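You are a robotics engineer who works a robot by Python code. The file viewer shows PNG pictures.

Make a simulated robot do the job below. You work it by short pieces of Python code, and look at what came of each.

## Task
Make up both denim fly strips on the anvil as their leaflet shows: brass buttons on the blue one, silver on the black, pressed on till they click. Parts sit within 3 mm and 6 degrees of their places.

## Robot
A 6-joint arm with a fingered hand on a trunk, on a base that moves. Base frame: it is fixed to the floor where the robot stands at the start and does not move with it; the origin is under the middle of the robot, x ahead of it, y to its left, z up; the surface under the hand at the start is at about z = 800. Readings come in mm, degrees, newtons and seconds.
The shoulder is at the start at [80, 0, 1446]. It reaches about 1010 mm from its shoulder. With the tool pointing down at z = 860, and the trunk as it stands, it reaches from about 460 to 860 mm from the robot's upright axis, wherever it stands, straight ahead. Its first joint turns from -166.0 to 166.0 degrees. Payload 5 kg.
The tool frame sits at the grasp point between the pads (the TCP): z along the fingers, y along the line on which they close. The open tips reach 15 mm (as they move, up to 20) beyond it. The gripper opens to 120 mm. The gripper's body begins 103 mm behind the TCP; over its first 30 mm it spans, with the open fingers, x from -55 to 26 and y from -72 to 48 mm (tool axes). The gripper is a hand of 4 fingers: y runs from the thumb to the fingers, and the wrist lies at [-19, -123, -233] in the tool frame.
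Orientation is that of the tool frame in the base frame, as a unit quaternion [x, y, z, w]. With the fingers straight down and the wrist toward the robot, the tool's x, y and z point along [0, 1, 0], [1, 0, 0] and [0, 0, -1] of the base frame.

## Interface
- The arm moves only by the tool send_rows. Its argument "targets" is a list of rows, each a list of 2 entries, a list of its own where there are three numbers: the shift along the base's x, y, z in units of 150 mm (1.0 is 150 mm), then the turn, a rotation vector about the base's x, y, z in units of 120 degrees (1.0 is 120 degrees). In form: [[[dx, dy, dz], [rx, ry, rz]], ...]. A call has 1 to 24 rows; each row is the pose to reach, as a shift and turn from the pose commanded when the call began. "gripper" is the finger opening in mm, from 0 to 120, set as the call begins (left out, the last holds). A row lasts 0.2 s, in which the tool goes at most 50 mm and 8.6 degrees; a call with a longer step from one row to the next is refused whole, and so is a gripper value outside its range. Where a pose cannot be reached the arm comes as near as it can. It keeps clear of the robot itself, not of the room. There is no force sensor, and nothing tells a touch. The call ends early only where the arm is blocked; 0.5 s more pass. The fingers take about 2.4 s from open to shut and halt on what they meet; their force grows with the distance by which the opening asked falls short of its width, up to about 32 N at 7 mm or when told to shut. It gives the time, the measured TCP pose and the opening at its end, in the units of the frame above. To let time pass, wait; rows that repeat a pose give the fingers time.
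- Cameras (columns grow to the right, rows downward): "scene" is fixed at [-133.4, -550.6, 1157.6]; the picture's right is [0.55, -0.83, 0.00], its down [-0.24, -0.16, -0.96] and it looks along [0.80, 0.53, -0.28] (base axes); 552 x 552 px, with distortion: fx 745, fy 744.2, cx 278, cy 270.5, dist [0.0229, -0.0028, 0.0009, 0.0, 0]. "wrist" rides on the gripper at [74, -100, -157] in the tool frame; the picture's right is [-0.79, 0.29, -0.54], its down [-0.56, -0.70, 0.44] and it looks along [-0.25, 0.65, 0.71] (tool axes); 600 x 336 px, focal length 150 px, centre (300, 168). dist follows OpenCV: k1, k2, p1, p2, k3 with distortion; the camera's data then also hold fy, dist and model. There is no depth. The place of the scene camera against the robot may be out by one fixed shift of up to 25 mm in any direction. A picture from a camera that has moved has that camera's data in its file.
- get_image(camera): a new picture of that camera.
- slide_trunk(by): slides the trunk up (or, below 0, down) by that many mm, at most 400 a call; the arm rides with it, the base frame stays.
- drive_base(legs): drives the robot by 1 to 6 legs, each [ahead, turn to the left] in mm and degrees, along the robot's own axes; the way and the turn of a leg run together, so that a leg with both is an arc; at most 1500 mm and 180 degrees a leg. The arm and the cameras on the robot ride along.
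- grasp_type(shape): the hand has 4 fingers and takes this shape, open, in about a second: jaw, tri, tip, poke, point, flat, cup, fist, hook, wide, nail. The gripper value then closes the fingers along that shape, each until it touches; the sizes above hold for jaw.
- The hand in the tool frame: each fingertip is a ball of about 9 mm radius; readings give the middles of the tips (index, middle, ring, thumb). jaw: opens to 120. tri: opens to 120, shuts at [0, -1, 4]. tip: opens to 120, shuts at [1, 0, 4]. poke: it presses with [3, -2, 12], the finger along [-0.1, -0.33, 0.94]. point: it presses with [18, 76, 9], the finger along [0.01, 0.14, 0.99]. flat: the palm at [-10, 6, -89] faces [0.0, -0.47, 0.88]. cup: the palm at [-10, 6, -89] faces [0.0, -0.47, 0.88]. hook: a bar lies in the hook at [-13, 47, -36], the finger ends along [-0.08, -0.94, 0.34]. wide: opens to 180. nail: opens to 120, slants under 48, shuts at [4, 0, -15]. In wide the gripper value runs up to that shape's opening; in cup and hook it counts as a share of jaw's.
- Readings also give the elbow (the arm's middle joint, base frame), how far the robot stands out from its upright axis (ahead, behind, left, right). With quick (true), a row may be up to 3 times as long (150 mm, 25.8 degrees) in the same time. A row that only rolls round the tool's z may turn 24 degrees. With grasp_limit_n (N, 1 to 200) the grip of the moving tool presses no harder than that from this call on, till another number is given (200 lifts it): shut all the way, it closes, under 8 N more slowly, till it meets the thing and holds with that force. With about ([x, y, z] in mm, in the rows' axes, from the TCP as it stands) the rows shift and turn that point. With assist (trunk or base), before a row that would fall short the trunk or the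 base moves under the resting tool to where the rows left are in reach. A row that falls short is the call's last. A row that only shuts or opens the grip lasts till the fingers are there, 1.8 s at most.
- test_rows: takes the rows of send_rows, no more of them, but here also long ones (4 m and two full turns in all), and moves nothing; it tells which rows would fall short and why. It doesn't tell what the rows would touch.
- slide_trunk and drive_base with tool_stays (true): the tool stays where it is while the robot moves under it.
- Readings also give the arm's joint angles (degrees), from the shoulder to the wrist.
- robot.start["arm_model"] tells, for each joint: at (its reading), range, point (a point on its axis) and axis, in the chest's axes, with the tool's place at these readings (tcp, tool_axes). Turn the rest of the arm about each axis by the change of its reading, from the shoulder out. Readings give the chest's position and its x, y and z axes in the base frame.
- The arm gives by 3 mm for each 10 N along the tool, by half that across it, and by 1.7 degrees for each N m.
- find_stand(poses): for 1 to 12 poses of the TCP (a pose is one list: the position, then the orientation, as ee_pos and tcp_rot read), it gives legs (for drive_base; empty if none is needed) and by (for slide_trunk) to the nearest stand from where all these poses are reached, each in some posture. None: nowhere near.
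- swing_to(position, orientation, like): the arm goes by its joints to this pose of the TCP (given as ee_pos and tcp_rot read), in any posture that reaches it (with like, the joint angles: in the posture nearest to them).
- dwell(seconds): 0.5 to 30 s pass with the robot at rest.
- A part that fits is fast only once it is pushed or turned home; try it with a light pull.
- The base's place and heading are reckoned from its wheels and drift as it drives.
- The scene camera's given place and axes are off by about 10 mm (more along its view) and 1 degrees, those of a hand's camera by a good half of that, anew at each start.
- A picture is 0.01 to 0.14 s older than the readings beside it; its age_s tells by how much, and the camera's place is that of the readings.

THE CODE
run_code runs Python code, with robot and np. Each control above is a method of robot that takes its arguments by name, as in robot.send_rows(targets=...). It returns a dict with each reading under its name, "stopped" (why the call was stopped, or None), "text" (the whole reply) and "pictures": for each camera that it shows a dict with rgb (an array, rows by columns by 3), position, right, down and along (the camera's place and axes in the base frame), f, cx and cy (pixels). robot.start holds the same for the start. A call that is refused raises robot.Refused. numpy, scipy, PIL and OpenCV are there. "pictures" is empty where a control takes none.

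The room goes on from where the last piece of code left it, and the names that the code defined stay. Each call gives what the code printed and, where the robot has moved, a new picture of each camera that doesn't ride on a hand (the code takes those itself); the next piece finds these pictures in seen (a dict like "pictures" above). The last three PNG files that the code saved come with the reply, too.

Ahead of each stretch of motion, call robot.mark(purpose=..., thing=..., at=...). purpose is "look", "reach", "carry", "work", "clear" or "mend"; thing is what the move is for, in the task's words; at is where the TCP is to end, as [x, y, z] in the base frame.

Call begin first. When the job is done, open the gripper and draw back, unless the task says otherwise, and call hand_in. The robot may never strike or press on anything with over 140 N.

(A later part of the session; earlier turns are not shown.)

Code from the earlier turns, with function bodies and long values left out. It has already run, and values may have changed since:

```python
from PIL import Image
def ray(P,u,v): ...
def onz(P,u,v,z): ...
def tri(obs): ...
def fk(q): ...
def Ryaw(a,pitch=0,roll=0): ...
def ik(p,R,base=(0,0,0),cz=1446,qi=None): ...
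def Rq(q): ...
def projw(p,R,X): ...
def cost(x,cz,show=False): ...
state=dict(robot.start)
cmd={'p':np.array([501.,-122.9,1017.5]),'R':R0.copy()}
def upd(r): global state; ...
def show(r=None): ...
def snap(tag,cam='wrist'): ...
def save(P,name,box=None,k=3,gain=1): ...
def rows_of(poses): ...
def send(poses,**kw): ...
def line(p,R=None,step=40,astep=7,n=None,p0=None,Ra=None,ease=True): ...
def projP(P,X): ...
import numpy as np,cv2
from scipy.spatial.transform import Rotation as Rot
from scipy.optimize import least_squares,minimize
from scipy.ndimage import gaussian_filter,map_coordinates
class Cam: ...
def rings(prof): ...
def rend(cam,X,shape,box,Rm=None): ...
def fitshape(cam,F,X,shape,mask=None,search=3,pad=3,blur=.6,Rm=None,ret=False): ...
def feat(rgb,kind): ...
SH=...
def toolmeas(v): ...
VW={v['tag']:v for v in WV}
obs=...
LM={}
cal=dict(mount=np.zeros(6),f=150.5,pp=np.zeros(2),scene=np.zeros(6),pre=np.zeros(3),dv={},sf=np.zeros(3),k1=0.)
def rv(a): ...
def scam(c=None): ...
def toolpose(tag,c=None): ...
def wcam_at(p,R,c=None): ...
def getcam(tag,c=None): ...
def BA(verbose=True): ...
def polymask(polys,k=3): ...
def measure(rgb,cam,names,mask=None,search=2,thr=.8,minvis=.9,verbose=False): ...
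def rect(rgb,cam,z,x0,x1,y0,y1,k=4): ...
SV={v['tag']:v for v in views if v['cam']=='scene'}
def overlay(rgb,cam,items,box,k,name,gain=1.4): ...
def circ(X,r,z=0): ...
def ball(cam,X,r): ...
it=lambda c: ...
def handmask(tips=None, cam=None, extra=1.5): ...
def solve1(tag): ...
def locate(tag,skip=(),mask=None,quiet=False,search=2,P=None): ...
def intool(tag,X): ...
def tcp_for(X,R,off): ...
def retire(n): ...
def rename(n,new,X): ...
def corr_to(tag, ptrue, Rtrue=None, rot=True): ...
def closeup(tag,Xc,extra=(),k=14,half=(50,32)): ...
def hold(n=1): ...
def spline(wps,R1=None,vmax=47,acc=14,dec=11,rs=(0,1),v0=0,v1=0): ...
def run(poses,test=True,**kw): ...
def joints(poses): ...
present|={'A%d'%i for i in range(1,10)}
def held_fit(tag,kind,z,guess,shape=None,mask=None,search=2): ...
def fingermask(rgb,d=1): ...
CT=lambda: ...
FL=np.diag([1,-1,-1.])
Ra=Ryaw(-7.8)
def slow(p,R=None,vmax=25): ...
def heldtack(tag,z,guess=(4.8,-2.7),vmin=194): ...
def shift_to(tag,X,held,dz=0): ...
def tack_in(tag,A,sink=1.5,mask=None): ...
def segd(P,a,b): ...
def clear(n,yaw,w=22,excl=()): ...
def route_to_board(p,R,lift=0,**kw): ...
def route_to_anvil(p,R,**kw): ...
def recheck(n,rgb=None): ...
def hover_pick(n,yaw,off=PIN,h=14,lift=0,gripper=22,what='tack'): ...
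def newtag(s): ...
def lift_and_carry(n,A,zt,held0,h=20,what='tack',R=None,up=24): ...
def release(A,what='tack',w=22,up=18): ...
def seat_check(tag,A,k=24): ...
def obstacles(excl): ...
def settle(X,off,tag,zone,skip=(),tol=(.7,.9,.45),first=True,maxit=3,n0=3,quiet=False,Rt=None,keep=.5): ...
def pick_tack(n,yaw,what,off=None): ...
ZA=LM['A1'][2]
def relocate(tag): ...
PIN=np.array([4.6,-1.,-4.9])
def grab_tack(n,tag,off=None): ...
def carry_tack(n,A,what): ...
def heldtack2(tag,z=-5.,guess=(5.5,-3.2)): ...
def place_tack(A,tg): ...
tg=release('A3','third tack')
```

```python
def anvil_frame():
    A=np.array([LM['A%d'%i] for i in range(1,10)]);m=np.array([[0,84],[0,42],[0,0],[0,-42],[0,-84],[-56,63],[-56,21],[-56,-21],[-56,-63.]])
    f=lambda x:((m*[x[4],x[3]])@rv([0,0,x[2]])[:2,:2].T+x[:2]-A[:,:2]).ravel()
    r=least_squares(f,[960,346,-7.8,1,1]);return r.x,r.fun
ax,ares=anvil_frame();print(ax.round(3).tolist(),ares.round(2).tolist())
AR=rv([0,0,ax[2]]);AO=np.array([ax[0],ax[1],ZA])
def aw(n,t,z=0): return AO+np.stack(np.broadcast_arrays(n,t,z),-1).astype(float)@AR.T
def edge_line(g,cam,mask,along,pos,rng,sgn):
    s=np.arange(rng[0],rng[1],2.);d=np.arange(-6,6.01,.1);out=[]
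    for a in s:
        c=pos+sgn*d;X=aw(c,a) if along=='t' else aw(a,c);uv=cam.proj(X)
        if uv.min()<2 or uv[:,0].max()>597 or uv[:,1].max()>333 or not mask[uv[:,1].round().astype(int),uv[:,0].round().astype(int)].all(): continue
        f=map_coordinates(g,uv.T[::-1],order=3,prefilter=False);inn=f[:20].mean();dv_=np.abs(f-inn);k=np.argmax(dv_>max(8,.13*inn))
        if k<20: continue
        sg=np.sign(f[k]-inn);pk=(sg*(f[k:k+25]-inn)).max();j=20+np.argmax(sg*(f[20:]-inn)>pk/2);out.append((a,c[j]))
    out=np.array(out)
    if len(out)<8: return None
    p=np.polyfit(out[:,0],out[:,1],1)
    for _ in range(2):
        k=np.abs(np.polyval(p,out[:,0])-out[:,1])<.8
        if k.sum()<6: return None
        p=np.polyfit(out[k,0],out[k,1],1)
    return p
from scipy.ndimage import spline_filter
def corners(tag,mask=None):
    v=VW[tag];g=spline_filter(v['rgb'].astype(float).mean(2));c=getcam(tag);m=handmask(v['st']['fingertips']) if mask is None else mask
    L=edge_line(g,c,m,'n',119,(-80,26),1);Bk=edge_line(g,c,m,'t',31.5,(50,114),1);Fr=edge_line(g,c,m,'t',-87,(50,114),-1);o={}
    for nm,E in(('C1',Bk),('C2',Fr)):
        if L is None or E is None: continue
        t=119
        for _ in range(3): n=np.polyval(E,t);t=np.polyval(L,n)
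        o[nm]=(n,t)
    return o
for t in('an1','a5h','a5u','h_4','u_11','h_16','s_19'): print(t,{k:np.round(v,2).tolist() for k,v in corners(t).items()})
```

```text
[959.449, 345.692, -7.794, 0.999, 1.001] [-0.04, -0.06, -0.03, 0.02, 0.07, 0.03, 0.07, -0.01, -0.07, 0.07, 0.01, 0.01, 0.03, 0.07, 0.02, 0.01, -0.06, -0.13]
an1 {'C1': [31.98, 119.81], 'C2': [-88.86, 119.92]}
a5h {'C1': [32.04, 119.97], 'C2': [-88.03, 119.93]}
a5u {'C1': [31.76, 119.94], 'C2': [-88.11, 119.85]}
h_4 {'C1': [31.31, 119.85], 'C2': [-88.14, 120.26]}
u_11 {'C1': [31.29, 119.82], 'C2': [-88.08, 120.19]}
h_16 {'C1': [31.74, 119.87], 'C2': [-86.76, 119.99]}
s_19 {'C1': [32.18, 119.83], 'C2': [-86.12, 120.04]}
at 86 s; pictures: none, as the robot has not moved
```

```python
AM_=np.array([[0,84],[0,42],[0,0],[0,-42],[0,-84],[-56,63],[-56,21],[-56,-21],[-56,-63.]])
for i in range(9): LM['A%d'%(i+1)]=aw(*AM_[i])
LM['C1']=aw(31.8,119.9);LM['C2']=aw(-88,120)
seated=set()
def locate(tag,skip=(),mask=None,quiet=False,search=2,P=None):
    P=P or snap(tag);VW[tag]=P;P.setdefault('cmd',(cmd['p'].copy(),cmd['R'].copy()));cal['dv'][tag]=np.zeros(6)
    m=handmask(P['st']['fingertips']) if mask is None else mask
    cam=getcam(tag);names=[n for n in present if n not in skip and cam.depth(LM[n])>40 and np.linalg.norm(LM[n]-cam.C)<520]
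    o=measure(P['rgb'],cam,names,m,search=search,thr=.86)
    rms=-1
    if o: obs[tag]=o;rms=solve1(tag)
    if P['st']['ee_pos'][0]>850:
        cam=getcam(tag)
        for k,(n_,t_) in corners(tag,m).items():
            if np.linalg.norm(aw(n_,t_)-LM[k])<4: o[k]=(*cam.proj(aw(n_,t_)),.25 if k=='C1' else .5,0)
        for A in seated:
            if A in skip: continue
            r=fitshape(cam,-P['rgb'][...,2].astype(float),LM[A],SH['pocket']+[[(1.5,0),(1.5,8),(.7,9.5)]],m,search=1)
            if r and r[1]>.86 and r[2]>.95: o[A]=(*r[0],.3,0)
        if o: obs[tag]=o;rms=solve1(tag)
    p,R=toolpose(tag);P['err']=p-P['cmd'][0];P['rerr']=Rot.from_matrix(R@P['cmd'][1].T).as_rotvec(degrees=True)
    if not quiet:
        with np.printoptions(precision=2): print(tag,'n',len(o),'rms %.2f'%rms,'p',p,'err',P['err'],P['rerr'],'w',P['st']['width'],'tips',P['st']['fingertips'][0],P['st']['fingertips'][3])
    return p,R
def lift_check(A,back=0):
    send(line(cmd['p']+Ra@[0,-back,0]+[0,0,18],n=3));tg=newtag('u');locate(tg,quiet=True);SV[tg]=snap(tg,'scene');print(tack_in(tg,A))
    Image.fromarray(np.vstack([seat_check('a5u','A5'),seat_check(tg,A)])).save('b.png');seated.add(A);return tg
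seated|={'A5','A4'}
lift_check('A3')
def pick_tack(n,yaw,what,off=None):
    off=PIN if off is None else off
    assert recheck(n) is not None
    hover_pick(n,yaw,off,what=what)
    if n not in obs[n+'h']:
        o=measure(VW[n+'h']['rgb'],getcam(n+'h'),[n],handmask(),minvis=.4,verbose=True);assert n in o
    return grab_tack(n,n+'h',off)
tg=pick_tack('T5',-50,'fourth tack');show()
```

```text
(array([-0.5,  0.4,  0. ]), np.float64(0.97), np.float64(0.99))
T5 scene offset px [0.1, 0.01]
24 rows
T5h n 11 rms 0.20 p [ 397.18 -340.62  817.33] err [-0.22 -1.43 -1.66] [-0.04 -0.13 -0.16] w 23.5 tips [3.5, 20.6, -14.9] [3.8, -21.4, -17.4]
T5 in tool [ 5.7 -2.   7.4]
T5 [-0.03, 0.23] 0.94 0.63; s_22 n 11 rms 0.19 p [ 397.15 -340.05  804.83] err [-0.16 -1.73 -0.49] [-0.   -0.06 -0.2 ] w 23.5 tips [3.5, 20.6, -14.9] [3.8, -21.4, -17.4]
   off by [0.74, -0.51, -0.16]
g_23 n 11 rms 0.19 p [ 397.13 -340.15  805.51] err [-0.18 -1.84  0.19] [-0.07 -0.06 -0.18] w 3.6 tips [5.2, 9.8, -13.8] [3.2, -15.3, -16.2]
board z in tool [ 5.4 -1.6 -4.4]
t 94.6 p [396.8, -338.6, 805.5] rv [ -0.1  -0.1 -50.1] w 3.6 q [82.9, 7.4, 0.0, 84.8, 28.3, -67.5, -51.8] elb [344.2, 83.7, 1064.4] cz [276.4, 189.9, 1462.6] base [279.5, 191.6, -13.9] stop None
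at 95 s; pictures: scene, b.png, c_g_23.png
```

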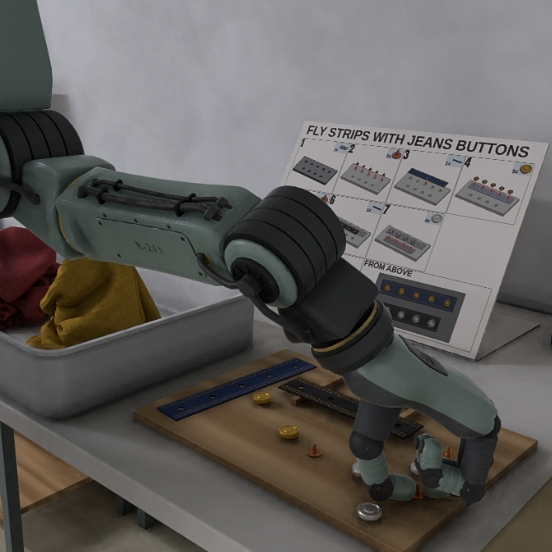

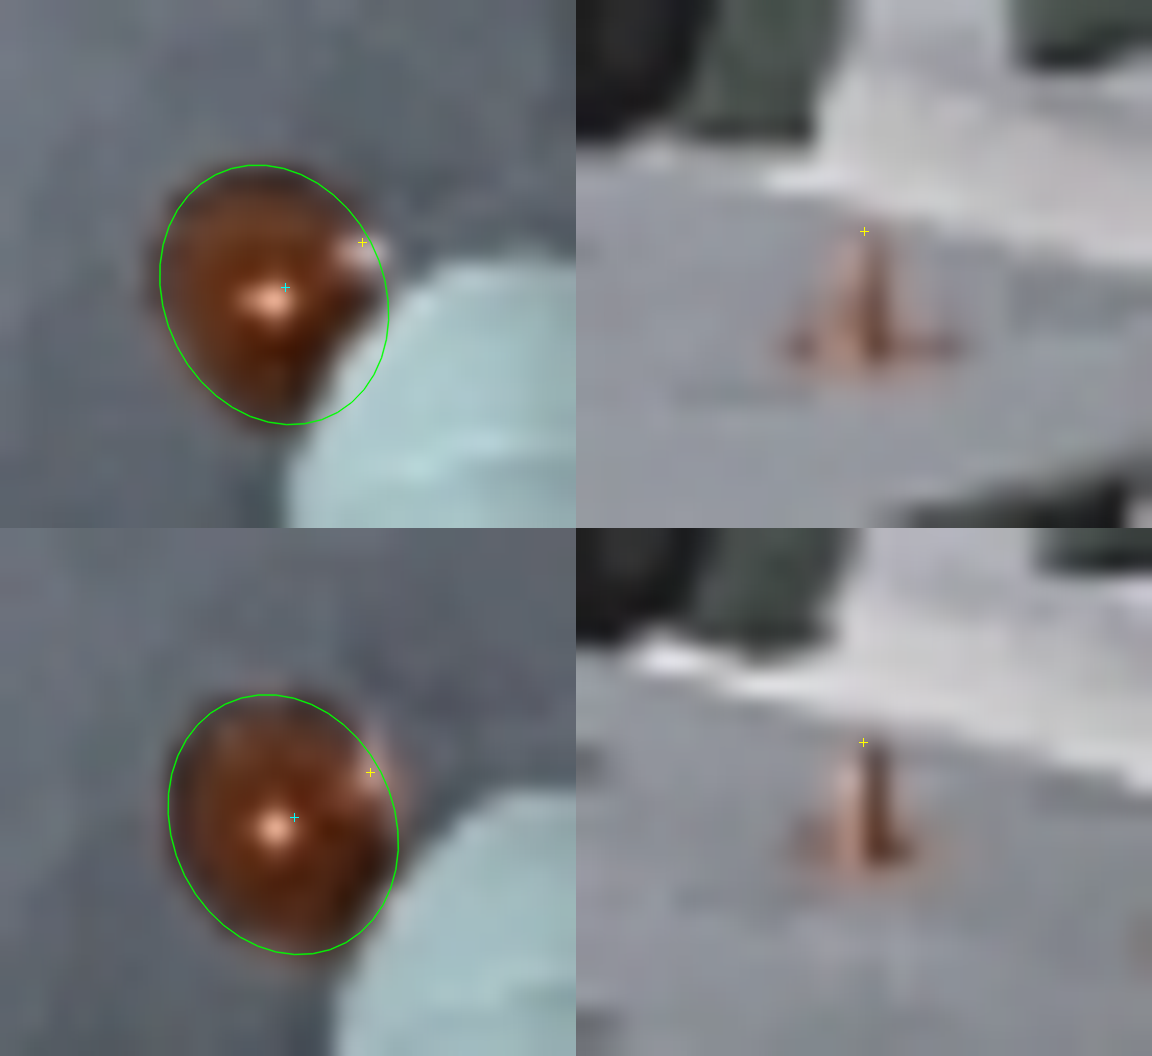

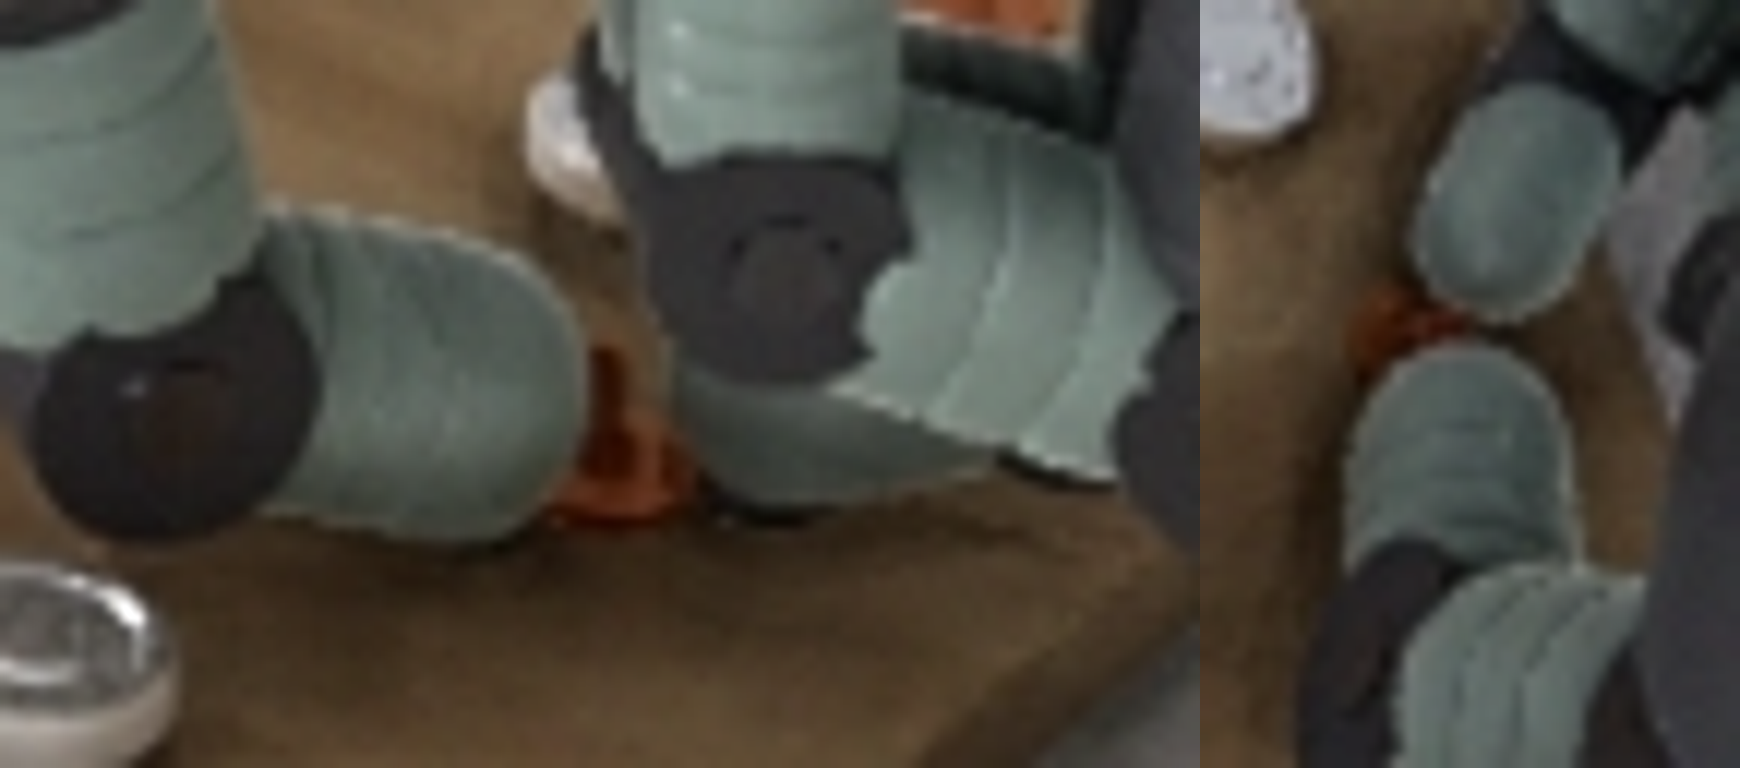

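```python
PIN=np.array([3.9,-1.,-4.9])
def heldtack2(tag,z=-5.,guess=(6,-3.2)):
    rgb=VW[tag]['rgb'].astype(float);m=fingermask(rgb);F=rgb[...,0]-.84*rgb[...,2];F=np.clip(F,-5,45)
    r=fitshape(CT(),F,np.array([*guess,z]),SH['tack'],m,search=2,Rm=FL);return CT().onz(r[0],z).round(2).tolist(),round(float(r[1]),2)
tg=carry_tack('T5','A2','fourth tack to the anvil')
tg=place_tack('A2',tg)
```

```text
lifted; width 3.1 [5.2, 9.8, -13.8] [3.2, -15.3, -16.2]
h_25 n 7 rms 1.54 p [968.69 380.5  829.35] err [ 1.5  -1.07 -0.94] [-0.27  0.15 -0.26] w 3.1 tips [5.2, 9.8, -13.8] [3.2, -15.3, -16.2]
[ 6.3 -4.4 14.5] (array([ 7.3, -2.9, -5. ]), np.float64(0.9050000777844286))
s_26 n 6 rms 1.63 p [966.3  380.18 811.35] err [ 0.55  0.33 -0.23] [-0.15  0.14 -0.28] w 3.1 tips [5.2, 9.8, -13.8] [3.2, -15.3, -16.2]
   off by [-0.4, 0.81, 0.05]
held [ 7.3 -2.9 -5. ] [ 7.  -2.6 -5. ] off by [-0.24, 0.68, 0.05]
s_27 n 6 rms 1.74 p [966.29 380.19 811.26] err [ 0.    0.62 -0.28] [-0.12  0.12 -0.28] w 3.1 tips [5.2, 9.8, -13.8] [3.2, -15.3, -16.2]
held [ 7.3 -2.9 -5. ] [ 7.2 -2.9 -5. ] off by [-0.39, 0.84, -0.04]
s_28 n 6 rms 1.59 p [966.77 379.36 812.11] err [-0.18  0.22  0.53] [-0.13  0.11 -0.26] w 3.1 tips [5.2, 9.8, -13.8] [3.2, -15.3, -16.2]
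held [ 7.3 -2.9 -5. ] [ 7.2 -2.7 -5. ] off by [0.4, 0.17, 0.81]
at 103 s; pictures: scene, c_l_24.png, c_h_25.png, c_s_28.png
```

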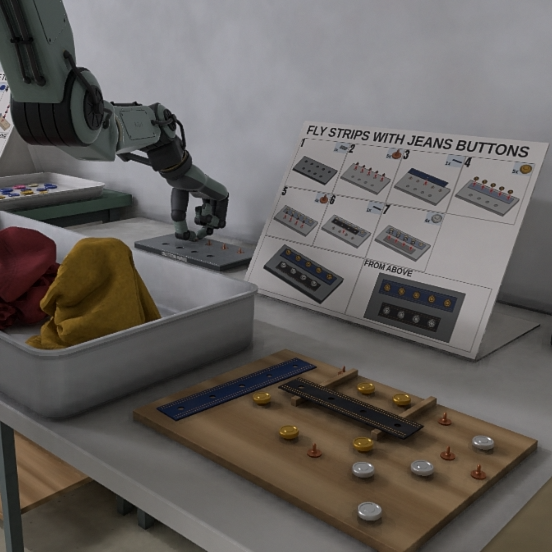

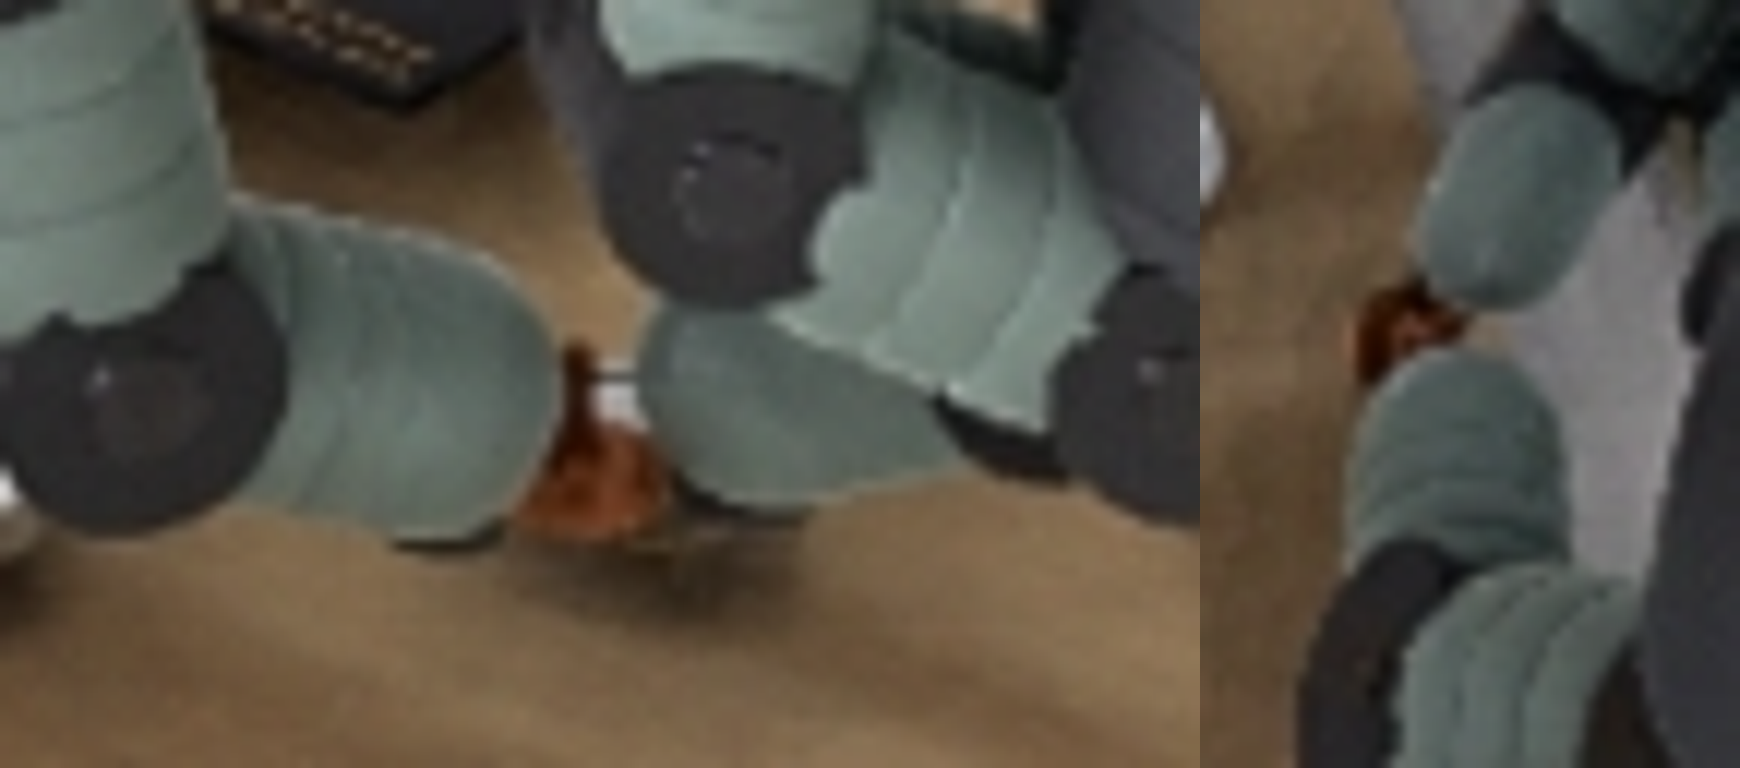

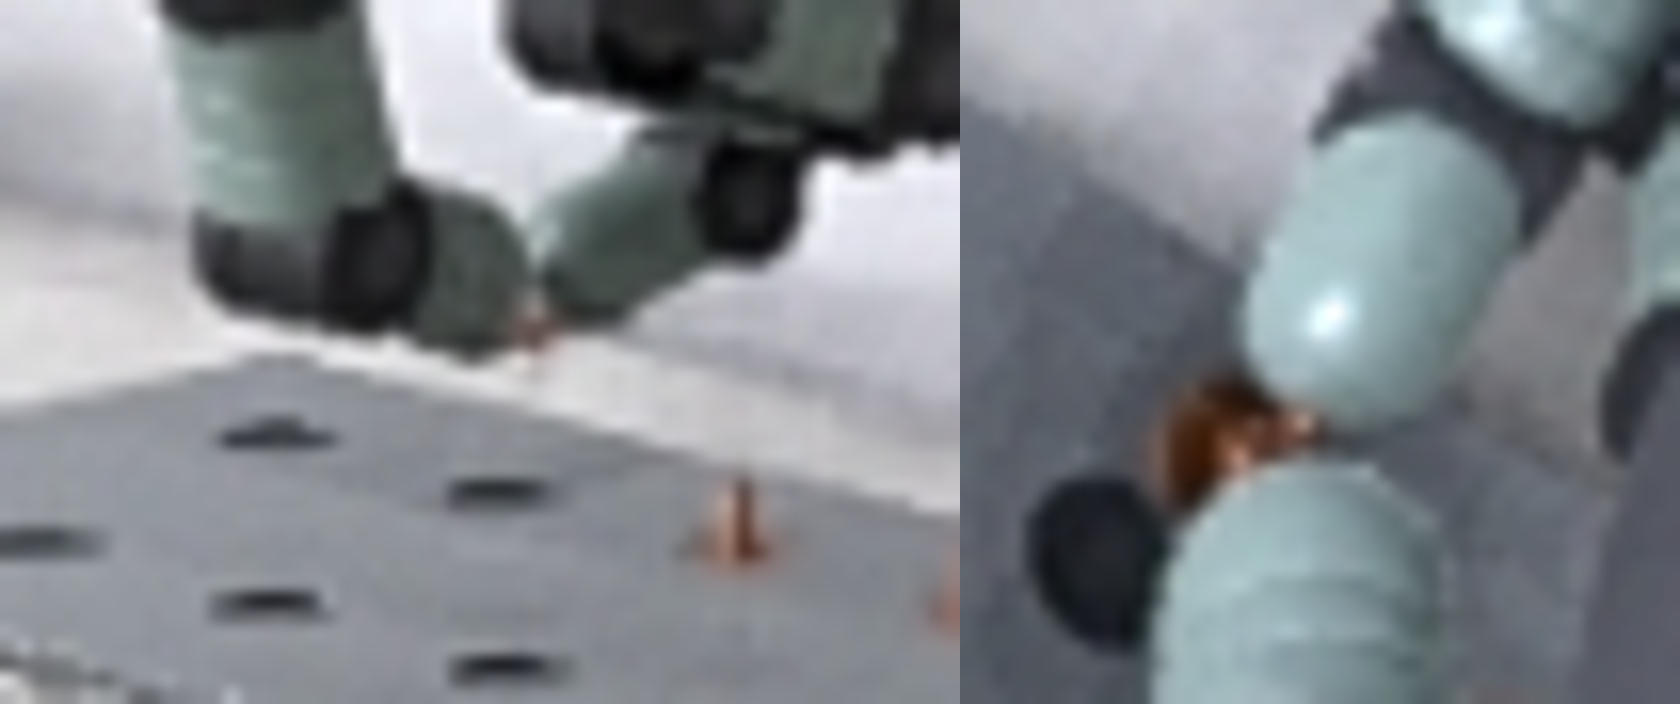

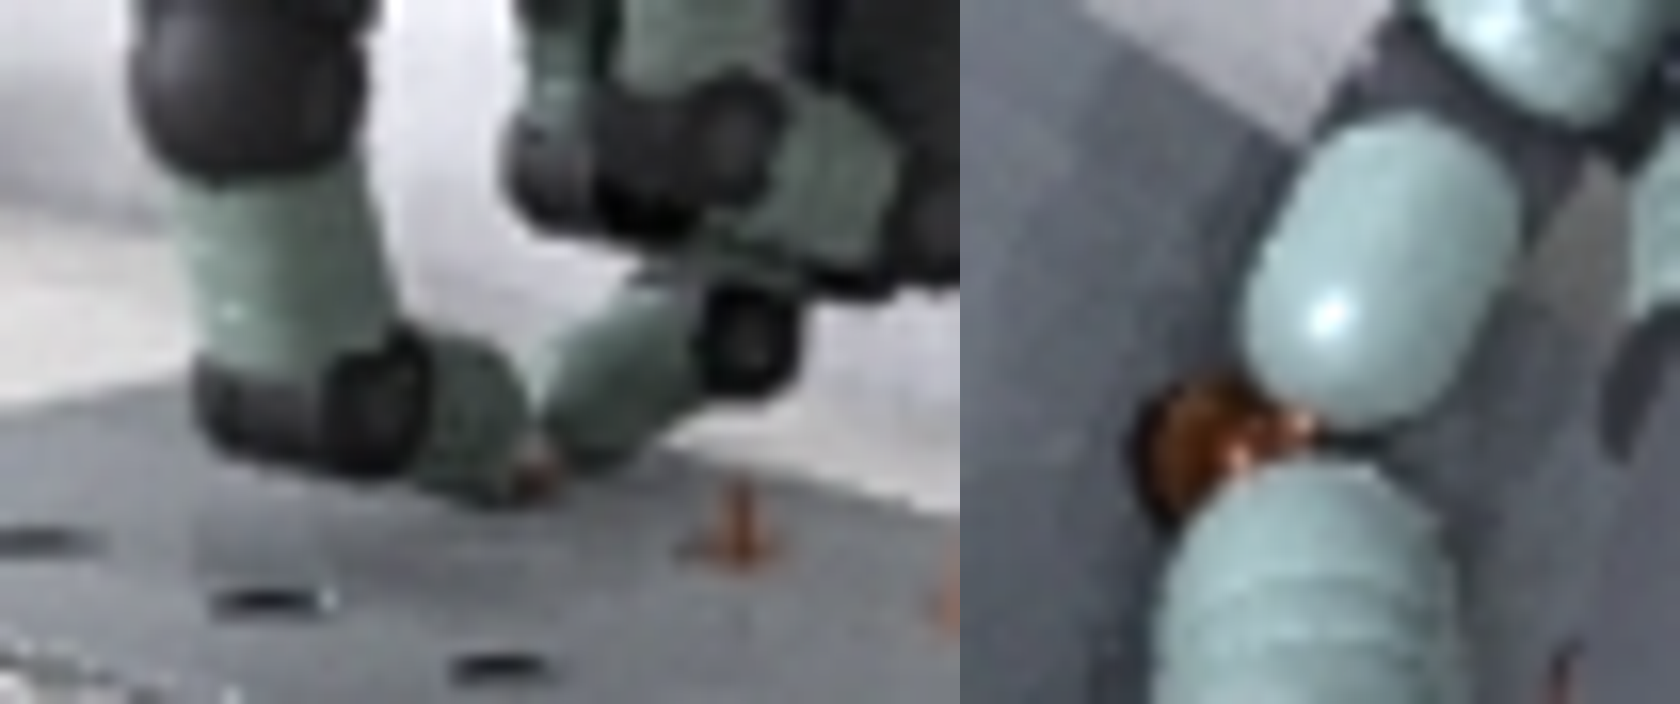

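```python
def resid(t):
    o=np.array(list(obs[t].values()));X=np.array([LM[n] for n in obs[t]]);X[:,2]+=o[:,3];e=getcam(t).proj(X)-o[:,:2];return {n:x.round(2).tolist() for n,x in zip(obs[t],e)}
print(resid(tg))
_c=corners
def corners(tag,mask=None): return {k:v for k,v in _c(tag,mask).items() if k=='C1'}
for t in obs:
    if 'C2' in obs[t]: del obs[t]['C2'];solve1(t);relocate(t)
LM.pop('C2')
print(resid(tg),intool(tg,LM['A2']).round(2).tolist(),heldtack2(tg))
save(VW[tg],'w.png',gain=1.3)
```

```text
{'A9': [0.04, 0.07], 'A1': [-0.11, -0.12], 'A8': [0.03, 0.11], 'A6': [0.01, 0.06], 'C1': [-0.21, 0.09], 'C2': [3.55, -4.2]}
{'A9': [0.01, 0.04], 'A1': [-0.02, -0.11], 'A8': [-0.0, 0.04], 'A6': [0.07, -0.05], 'C1': [-0.07, 0.16]} [7.5, -2.59, -2.5] ([7.17, -2.73, -5.0], 0.91)
at 103 s; pictures: w.png
```

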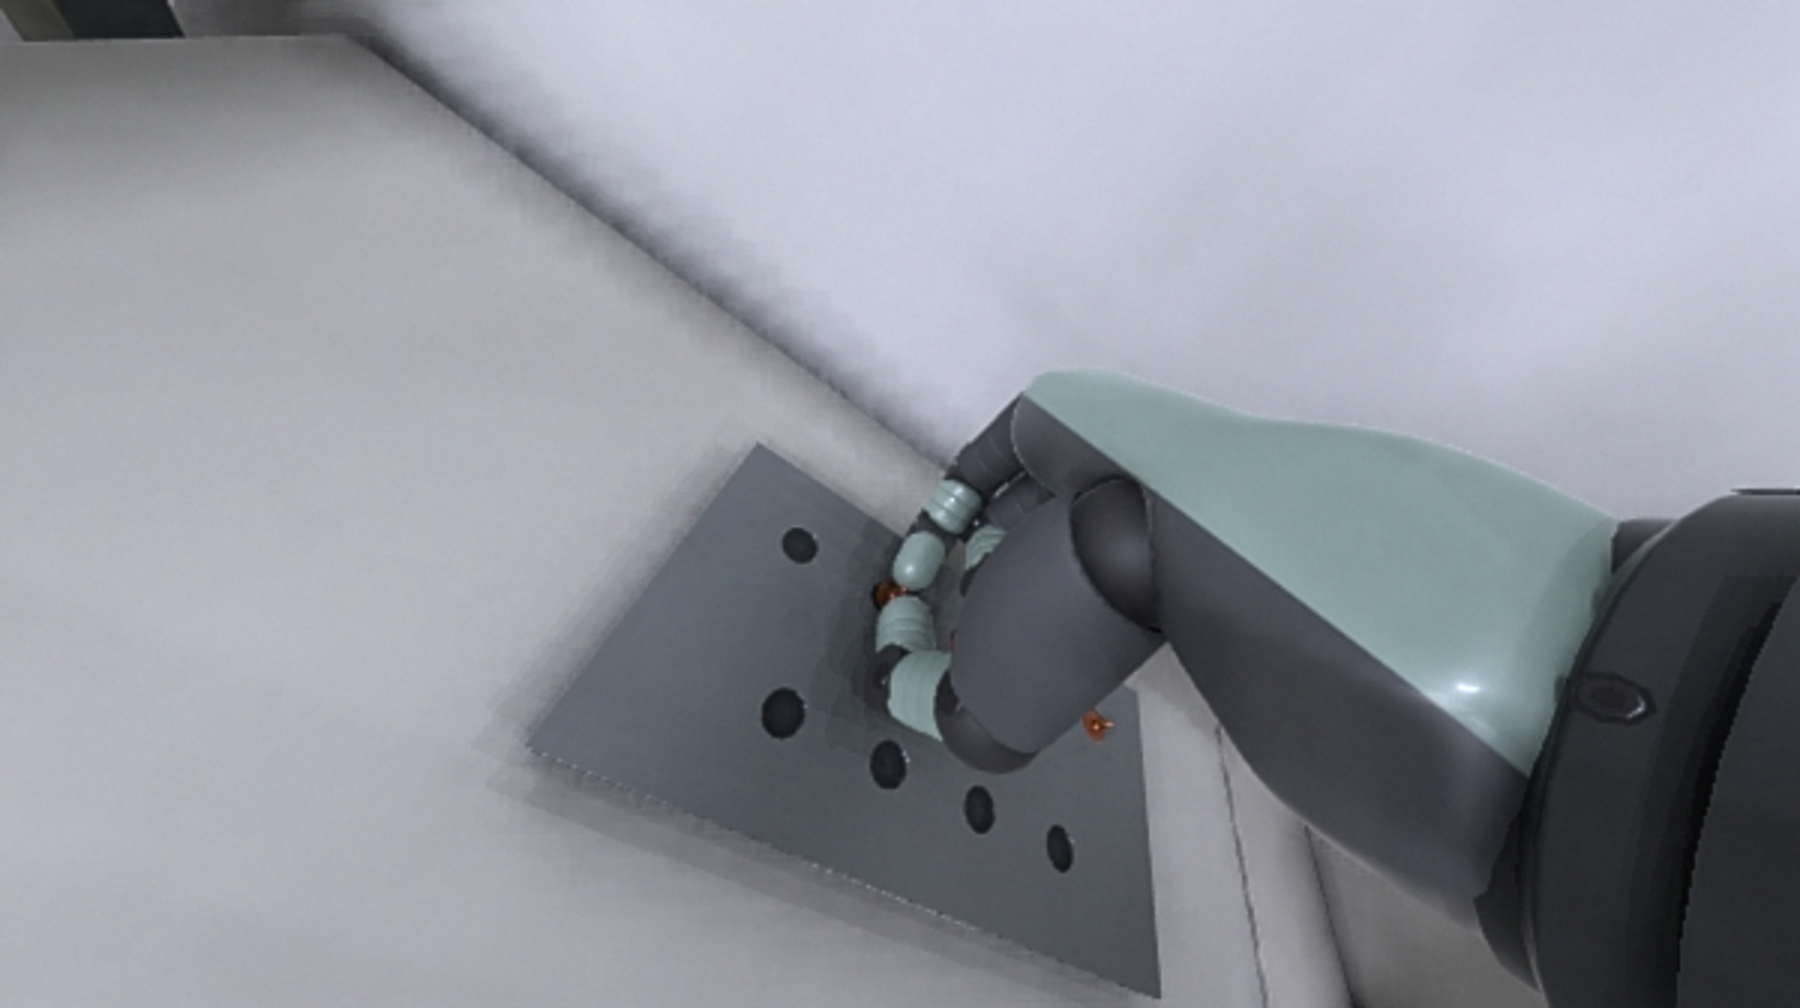

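```python
tg=release('A2','fourth tack');Image.fromarray(np.vstack([seat_check('a5o','A5'),seat_check(tg,'A2')])).save('b.png')
```

```text
after opening (array([ 0.1,  0.3, -0. ]), np.float64(0.96), np.float64(0.97))
at 104 s; pictures: scene, c_o_29.png, b.png
```

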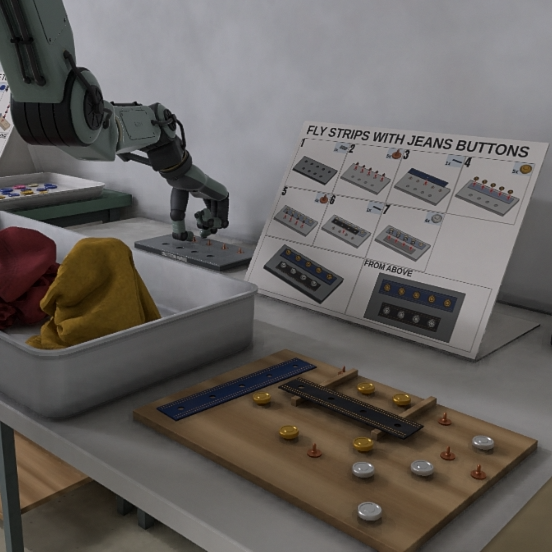

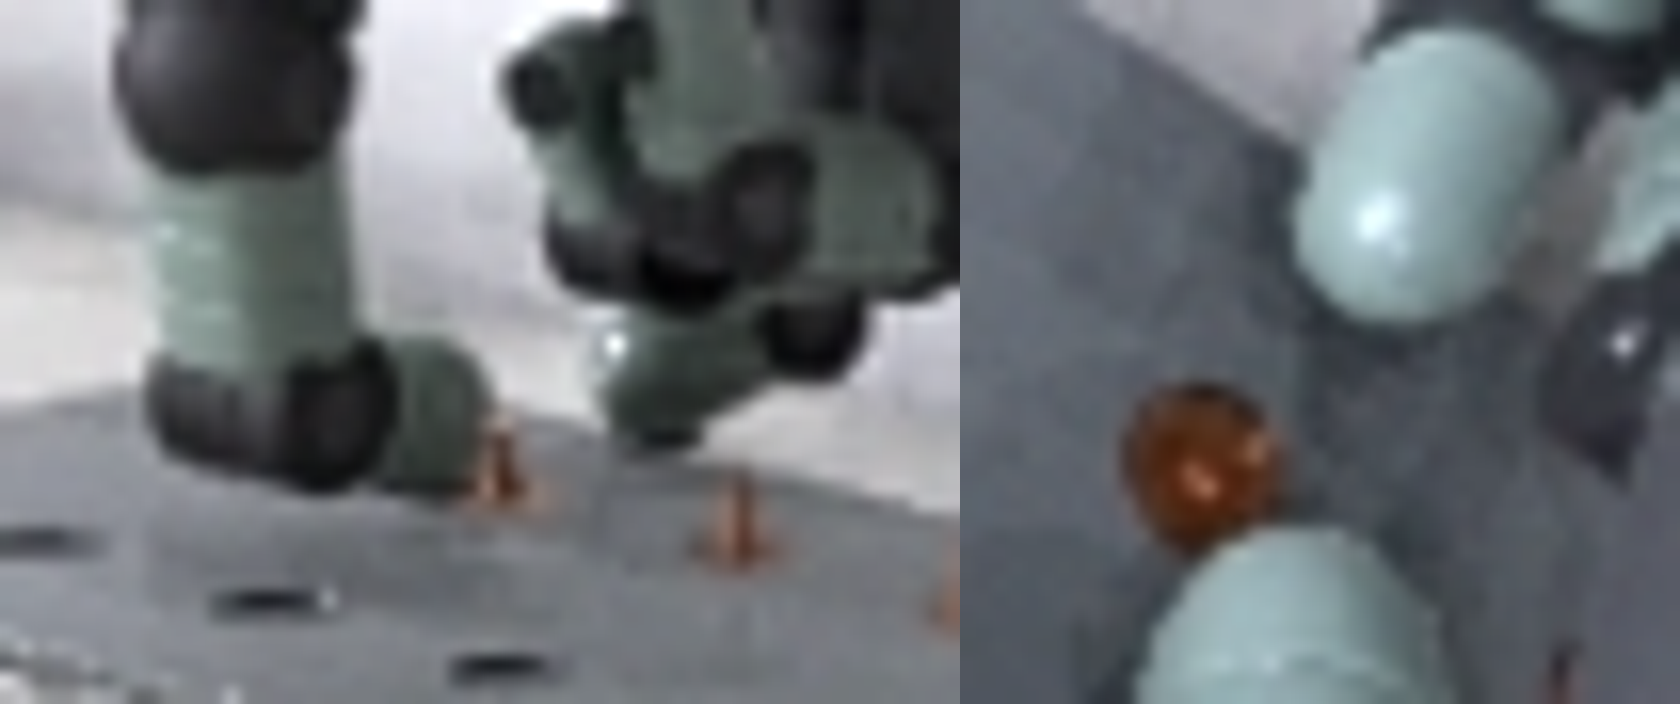

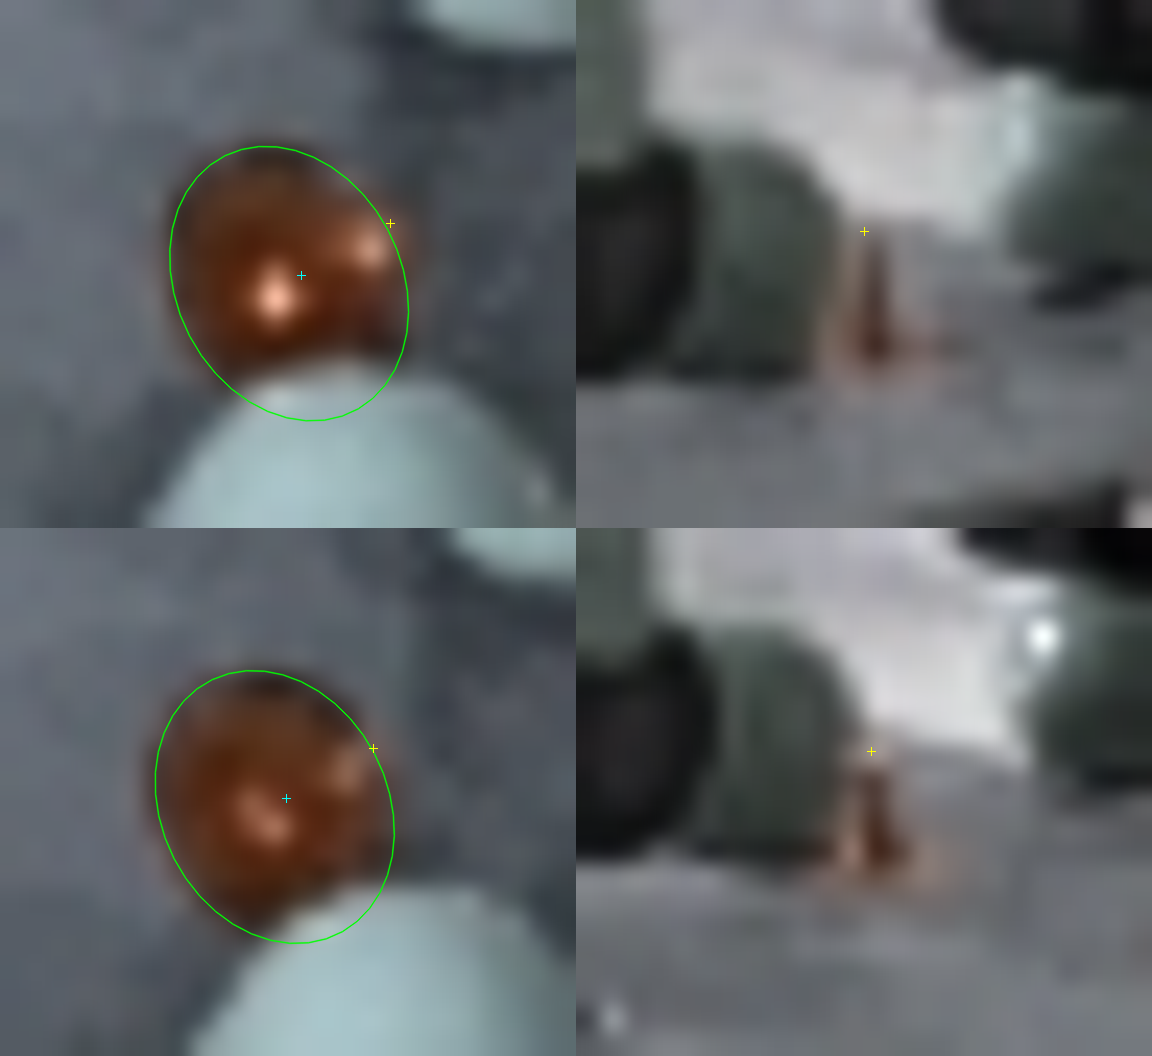

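```python
lift_check('A2')
tg=pick_tack('T2',-3,'fifth tack')
tg=carry_tack('T2','A1','fifth tack to the anvil')
tg=place_tack('A1',tg)
```

```text
(array([-0.2,  0.2,  0. ]), np.float64(0.98), np.float64(1.0))
T2 scene offset px [0.03, 0.1]
23 rows
T2h n 10 rms 0.11 p [ 409.37 -230.5   818.83] err [ 0.18  0.02 -0.26] [ 0.09 -0.39 -0.3 ] w 22.5 tips [4.3, 20.0, -15.0] [2.7, -19.7, -17.3]
T2 in tool [ 3.8 -1.3  8.8]
T2 [-0.22, -0.37] 0.94 0.58; s_31 n 10 rms 0.08 p [ 410.19 -230.16  805.27] err [1.28 0.22 0.55] [ 0.06 -0.32 -0.39] w 22.5 tips [4.3, 20.0, -15.0] [2.7, -19.7, -17.3]
   off by [-0.42, -0.98, 0.17]
g_32 n 10 rms 0.07 p [ 409.91 -230.69  806.22] err [ 0.99 -0.31  1.5 ] [-0.02 -0.23 -0.38] w 1.8 tips [6.1, 7.8, -14.6] [3.2, -14.2, -17.0]
board z in tool [ 4.  -1.7 -3.8]
lifted; width 0.0 [6.7, 4.8, -16.3] [2.9, -10.7, -18.2]
Traceback (most recent call last):
  File "code58", line 4, in <module>
    tg=carry_tack('T2','A1','fifth tack to the anvil')
  File "code50", line 10, in carry_tack
    assert 2<state['width']<8
           ^^^^^^^^^^^^^^^^^^
AssertionError
at 114 s; pictures: scene, b.png, c_g_32.png, c_l_33.png
```

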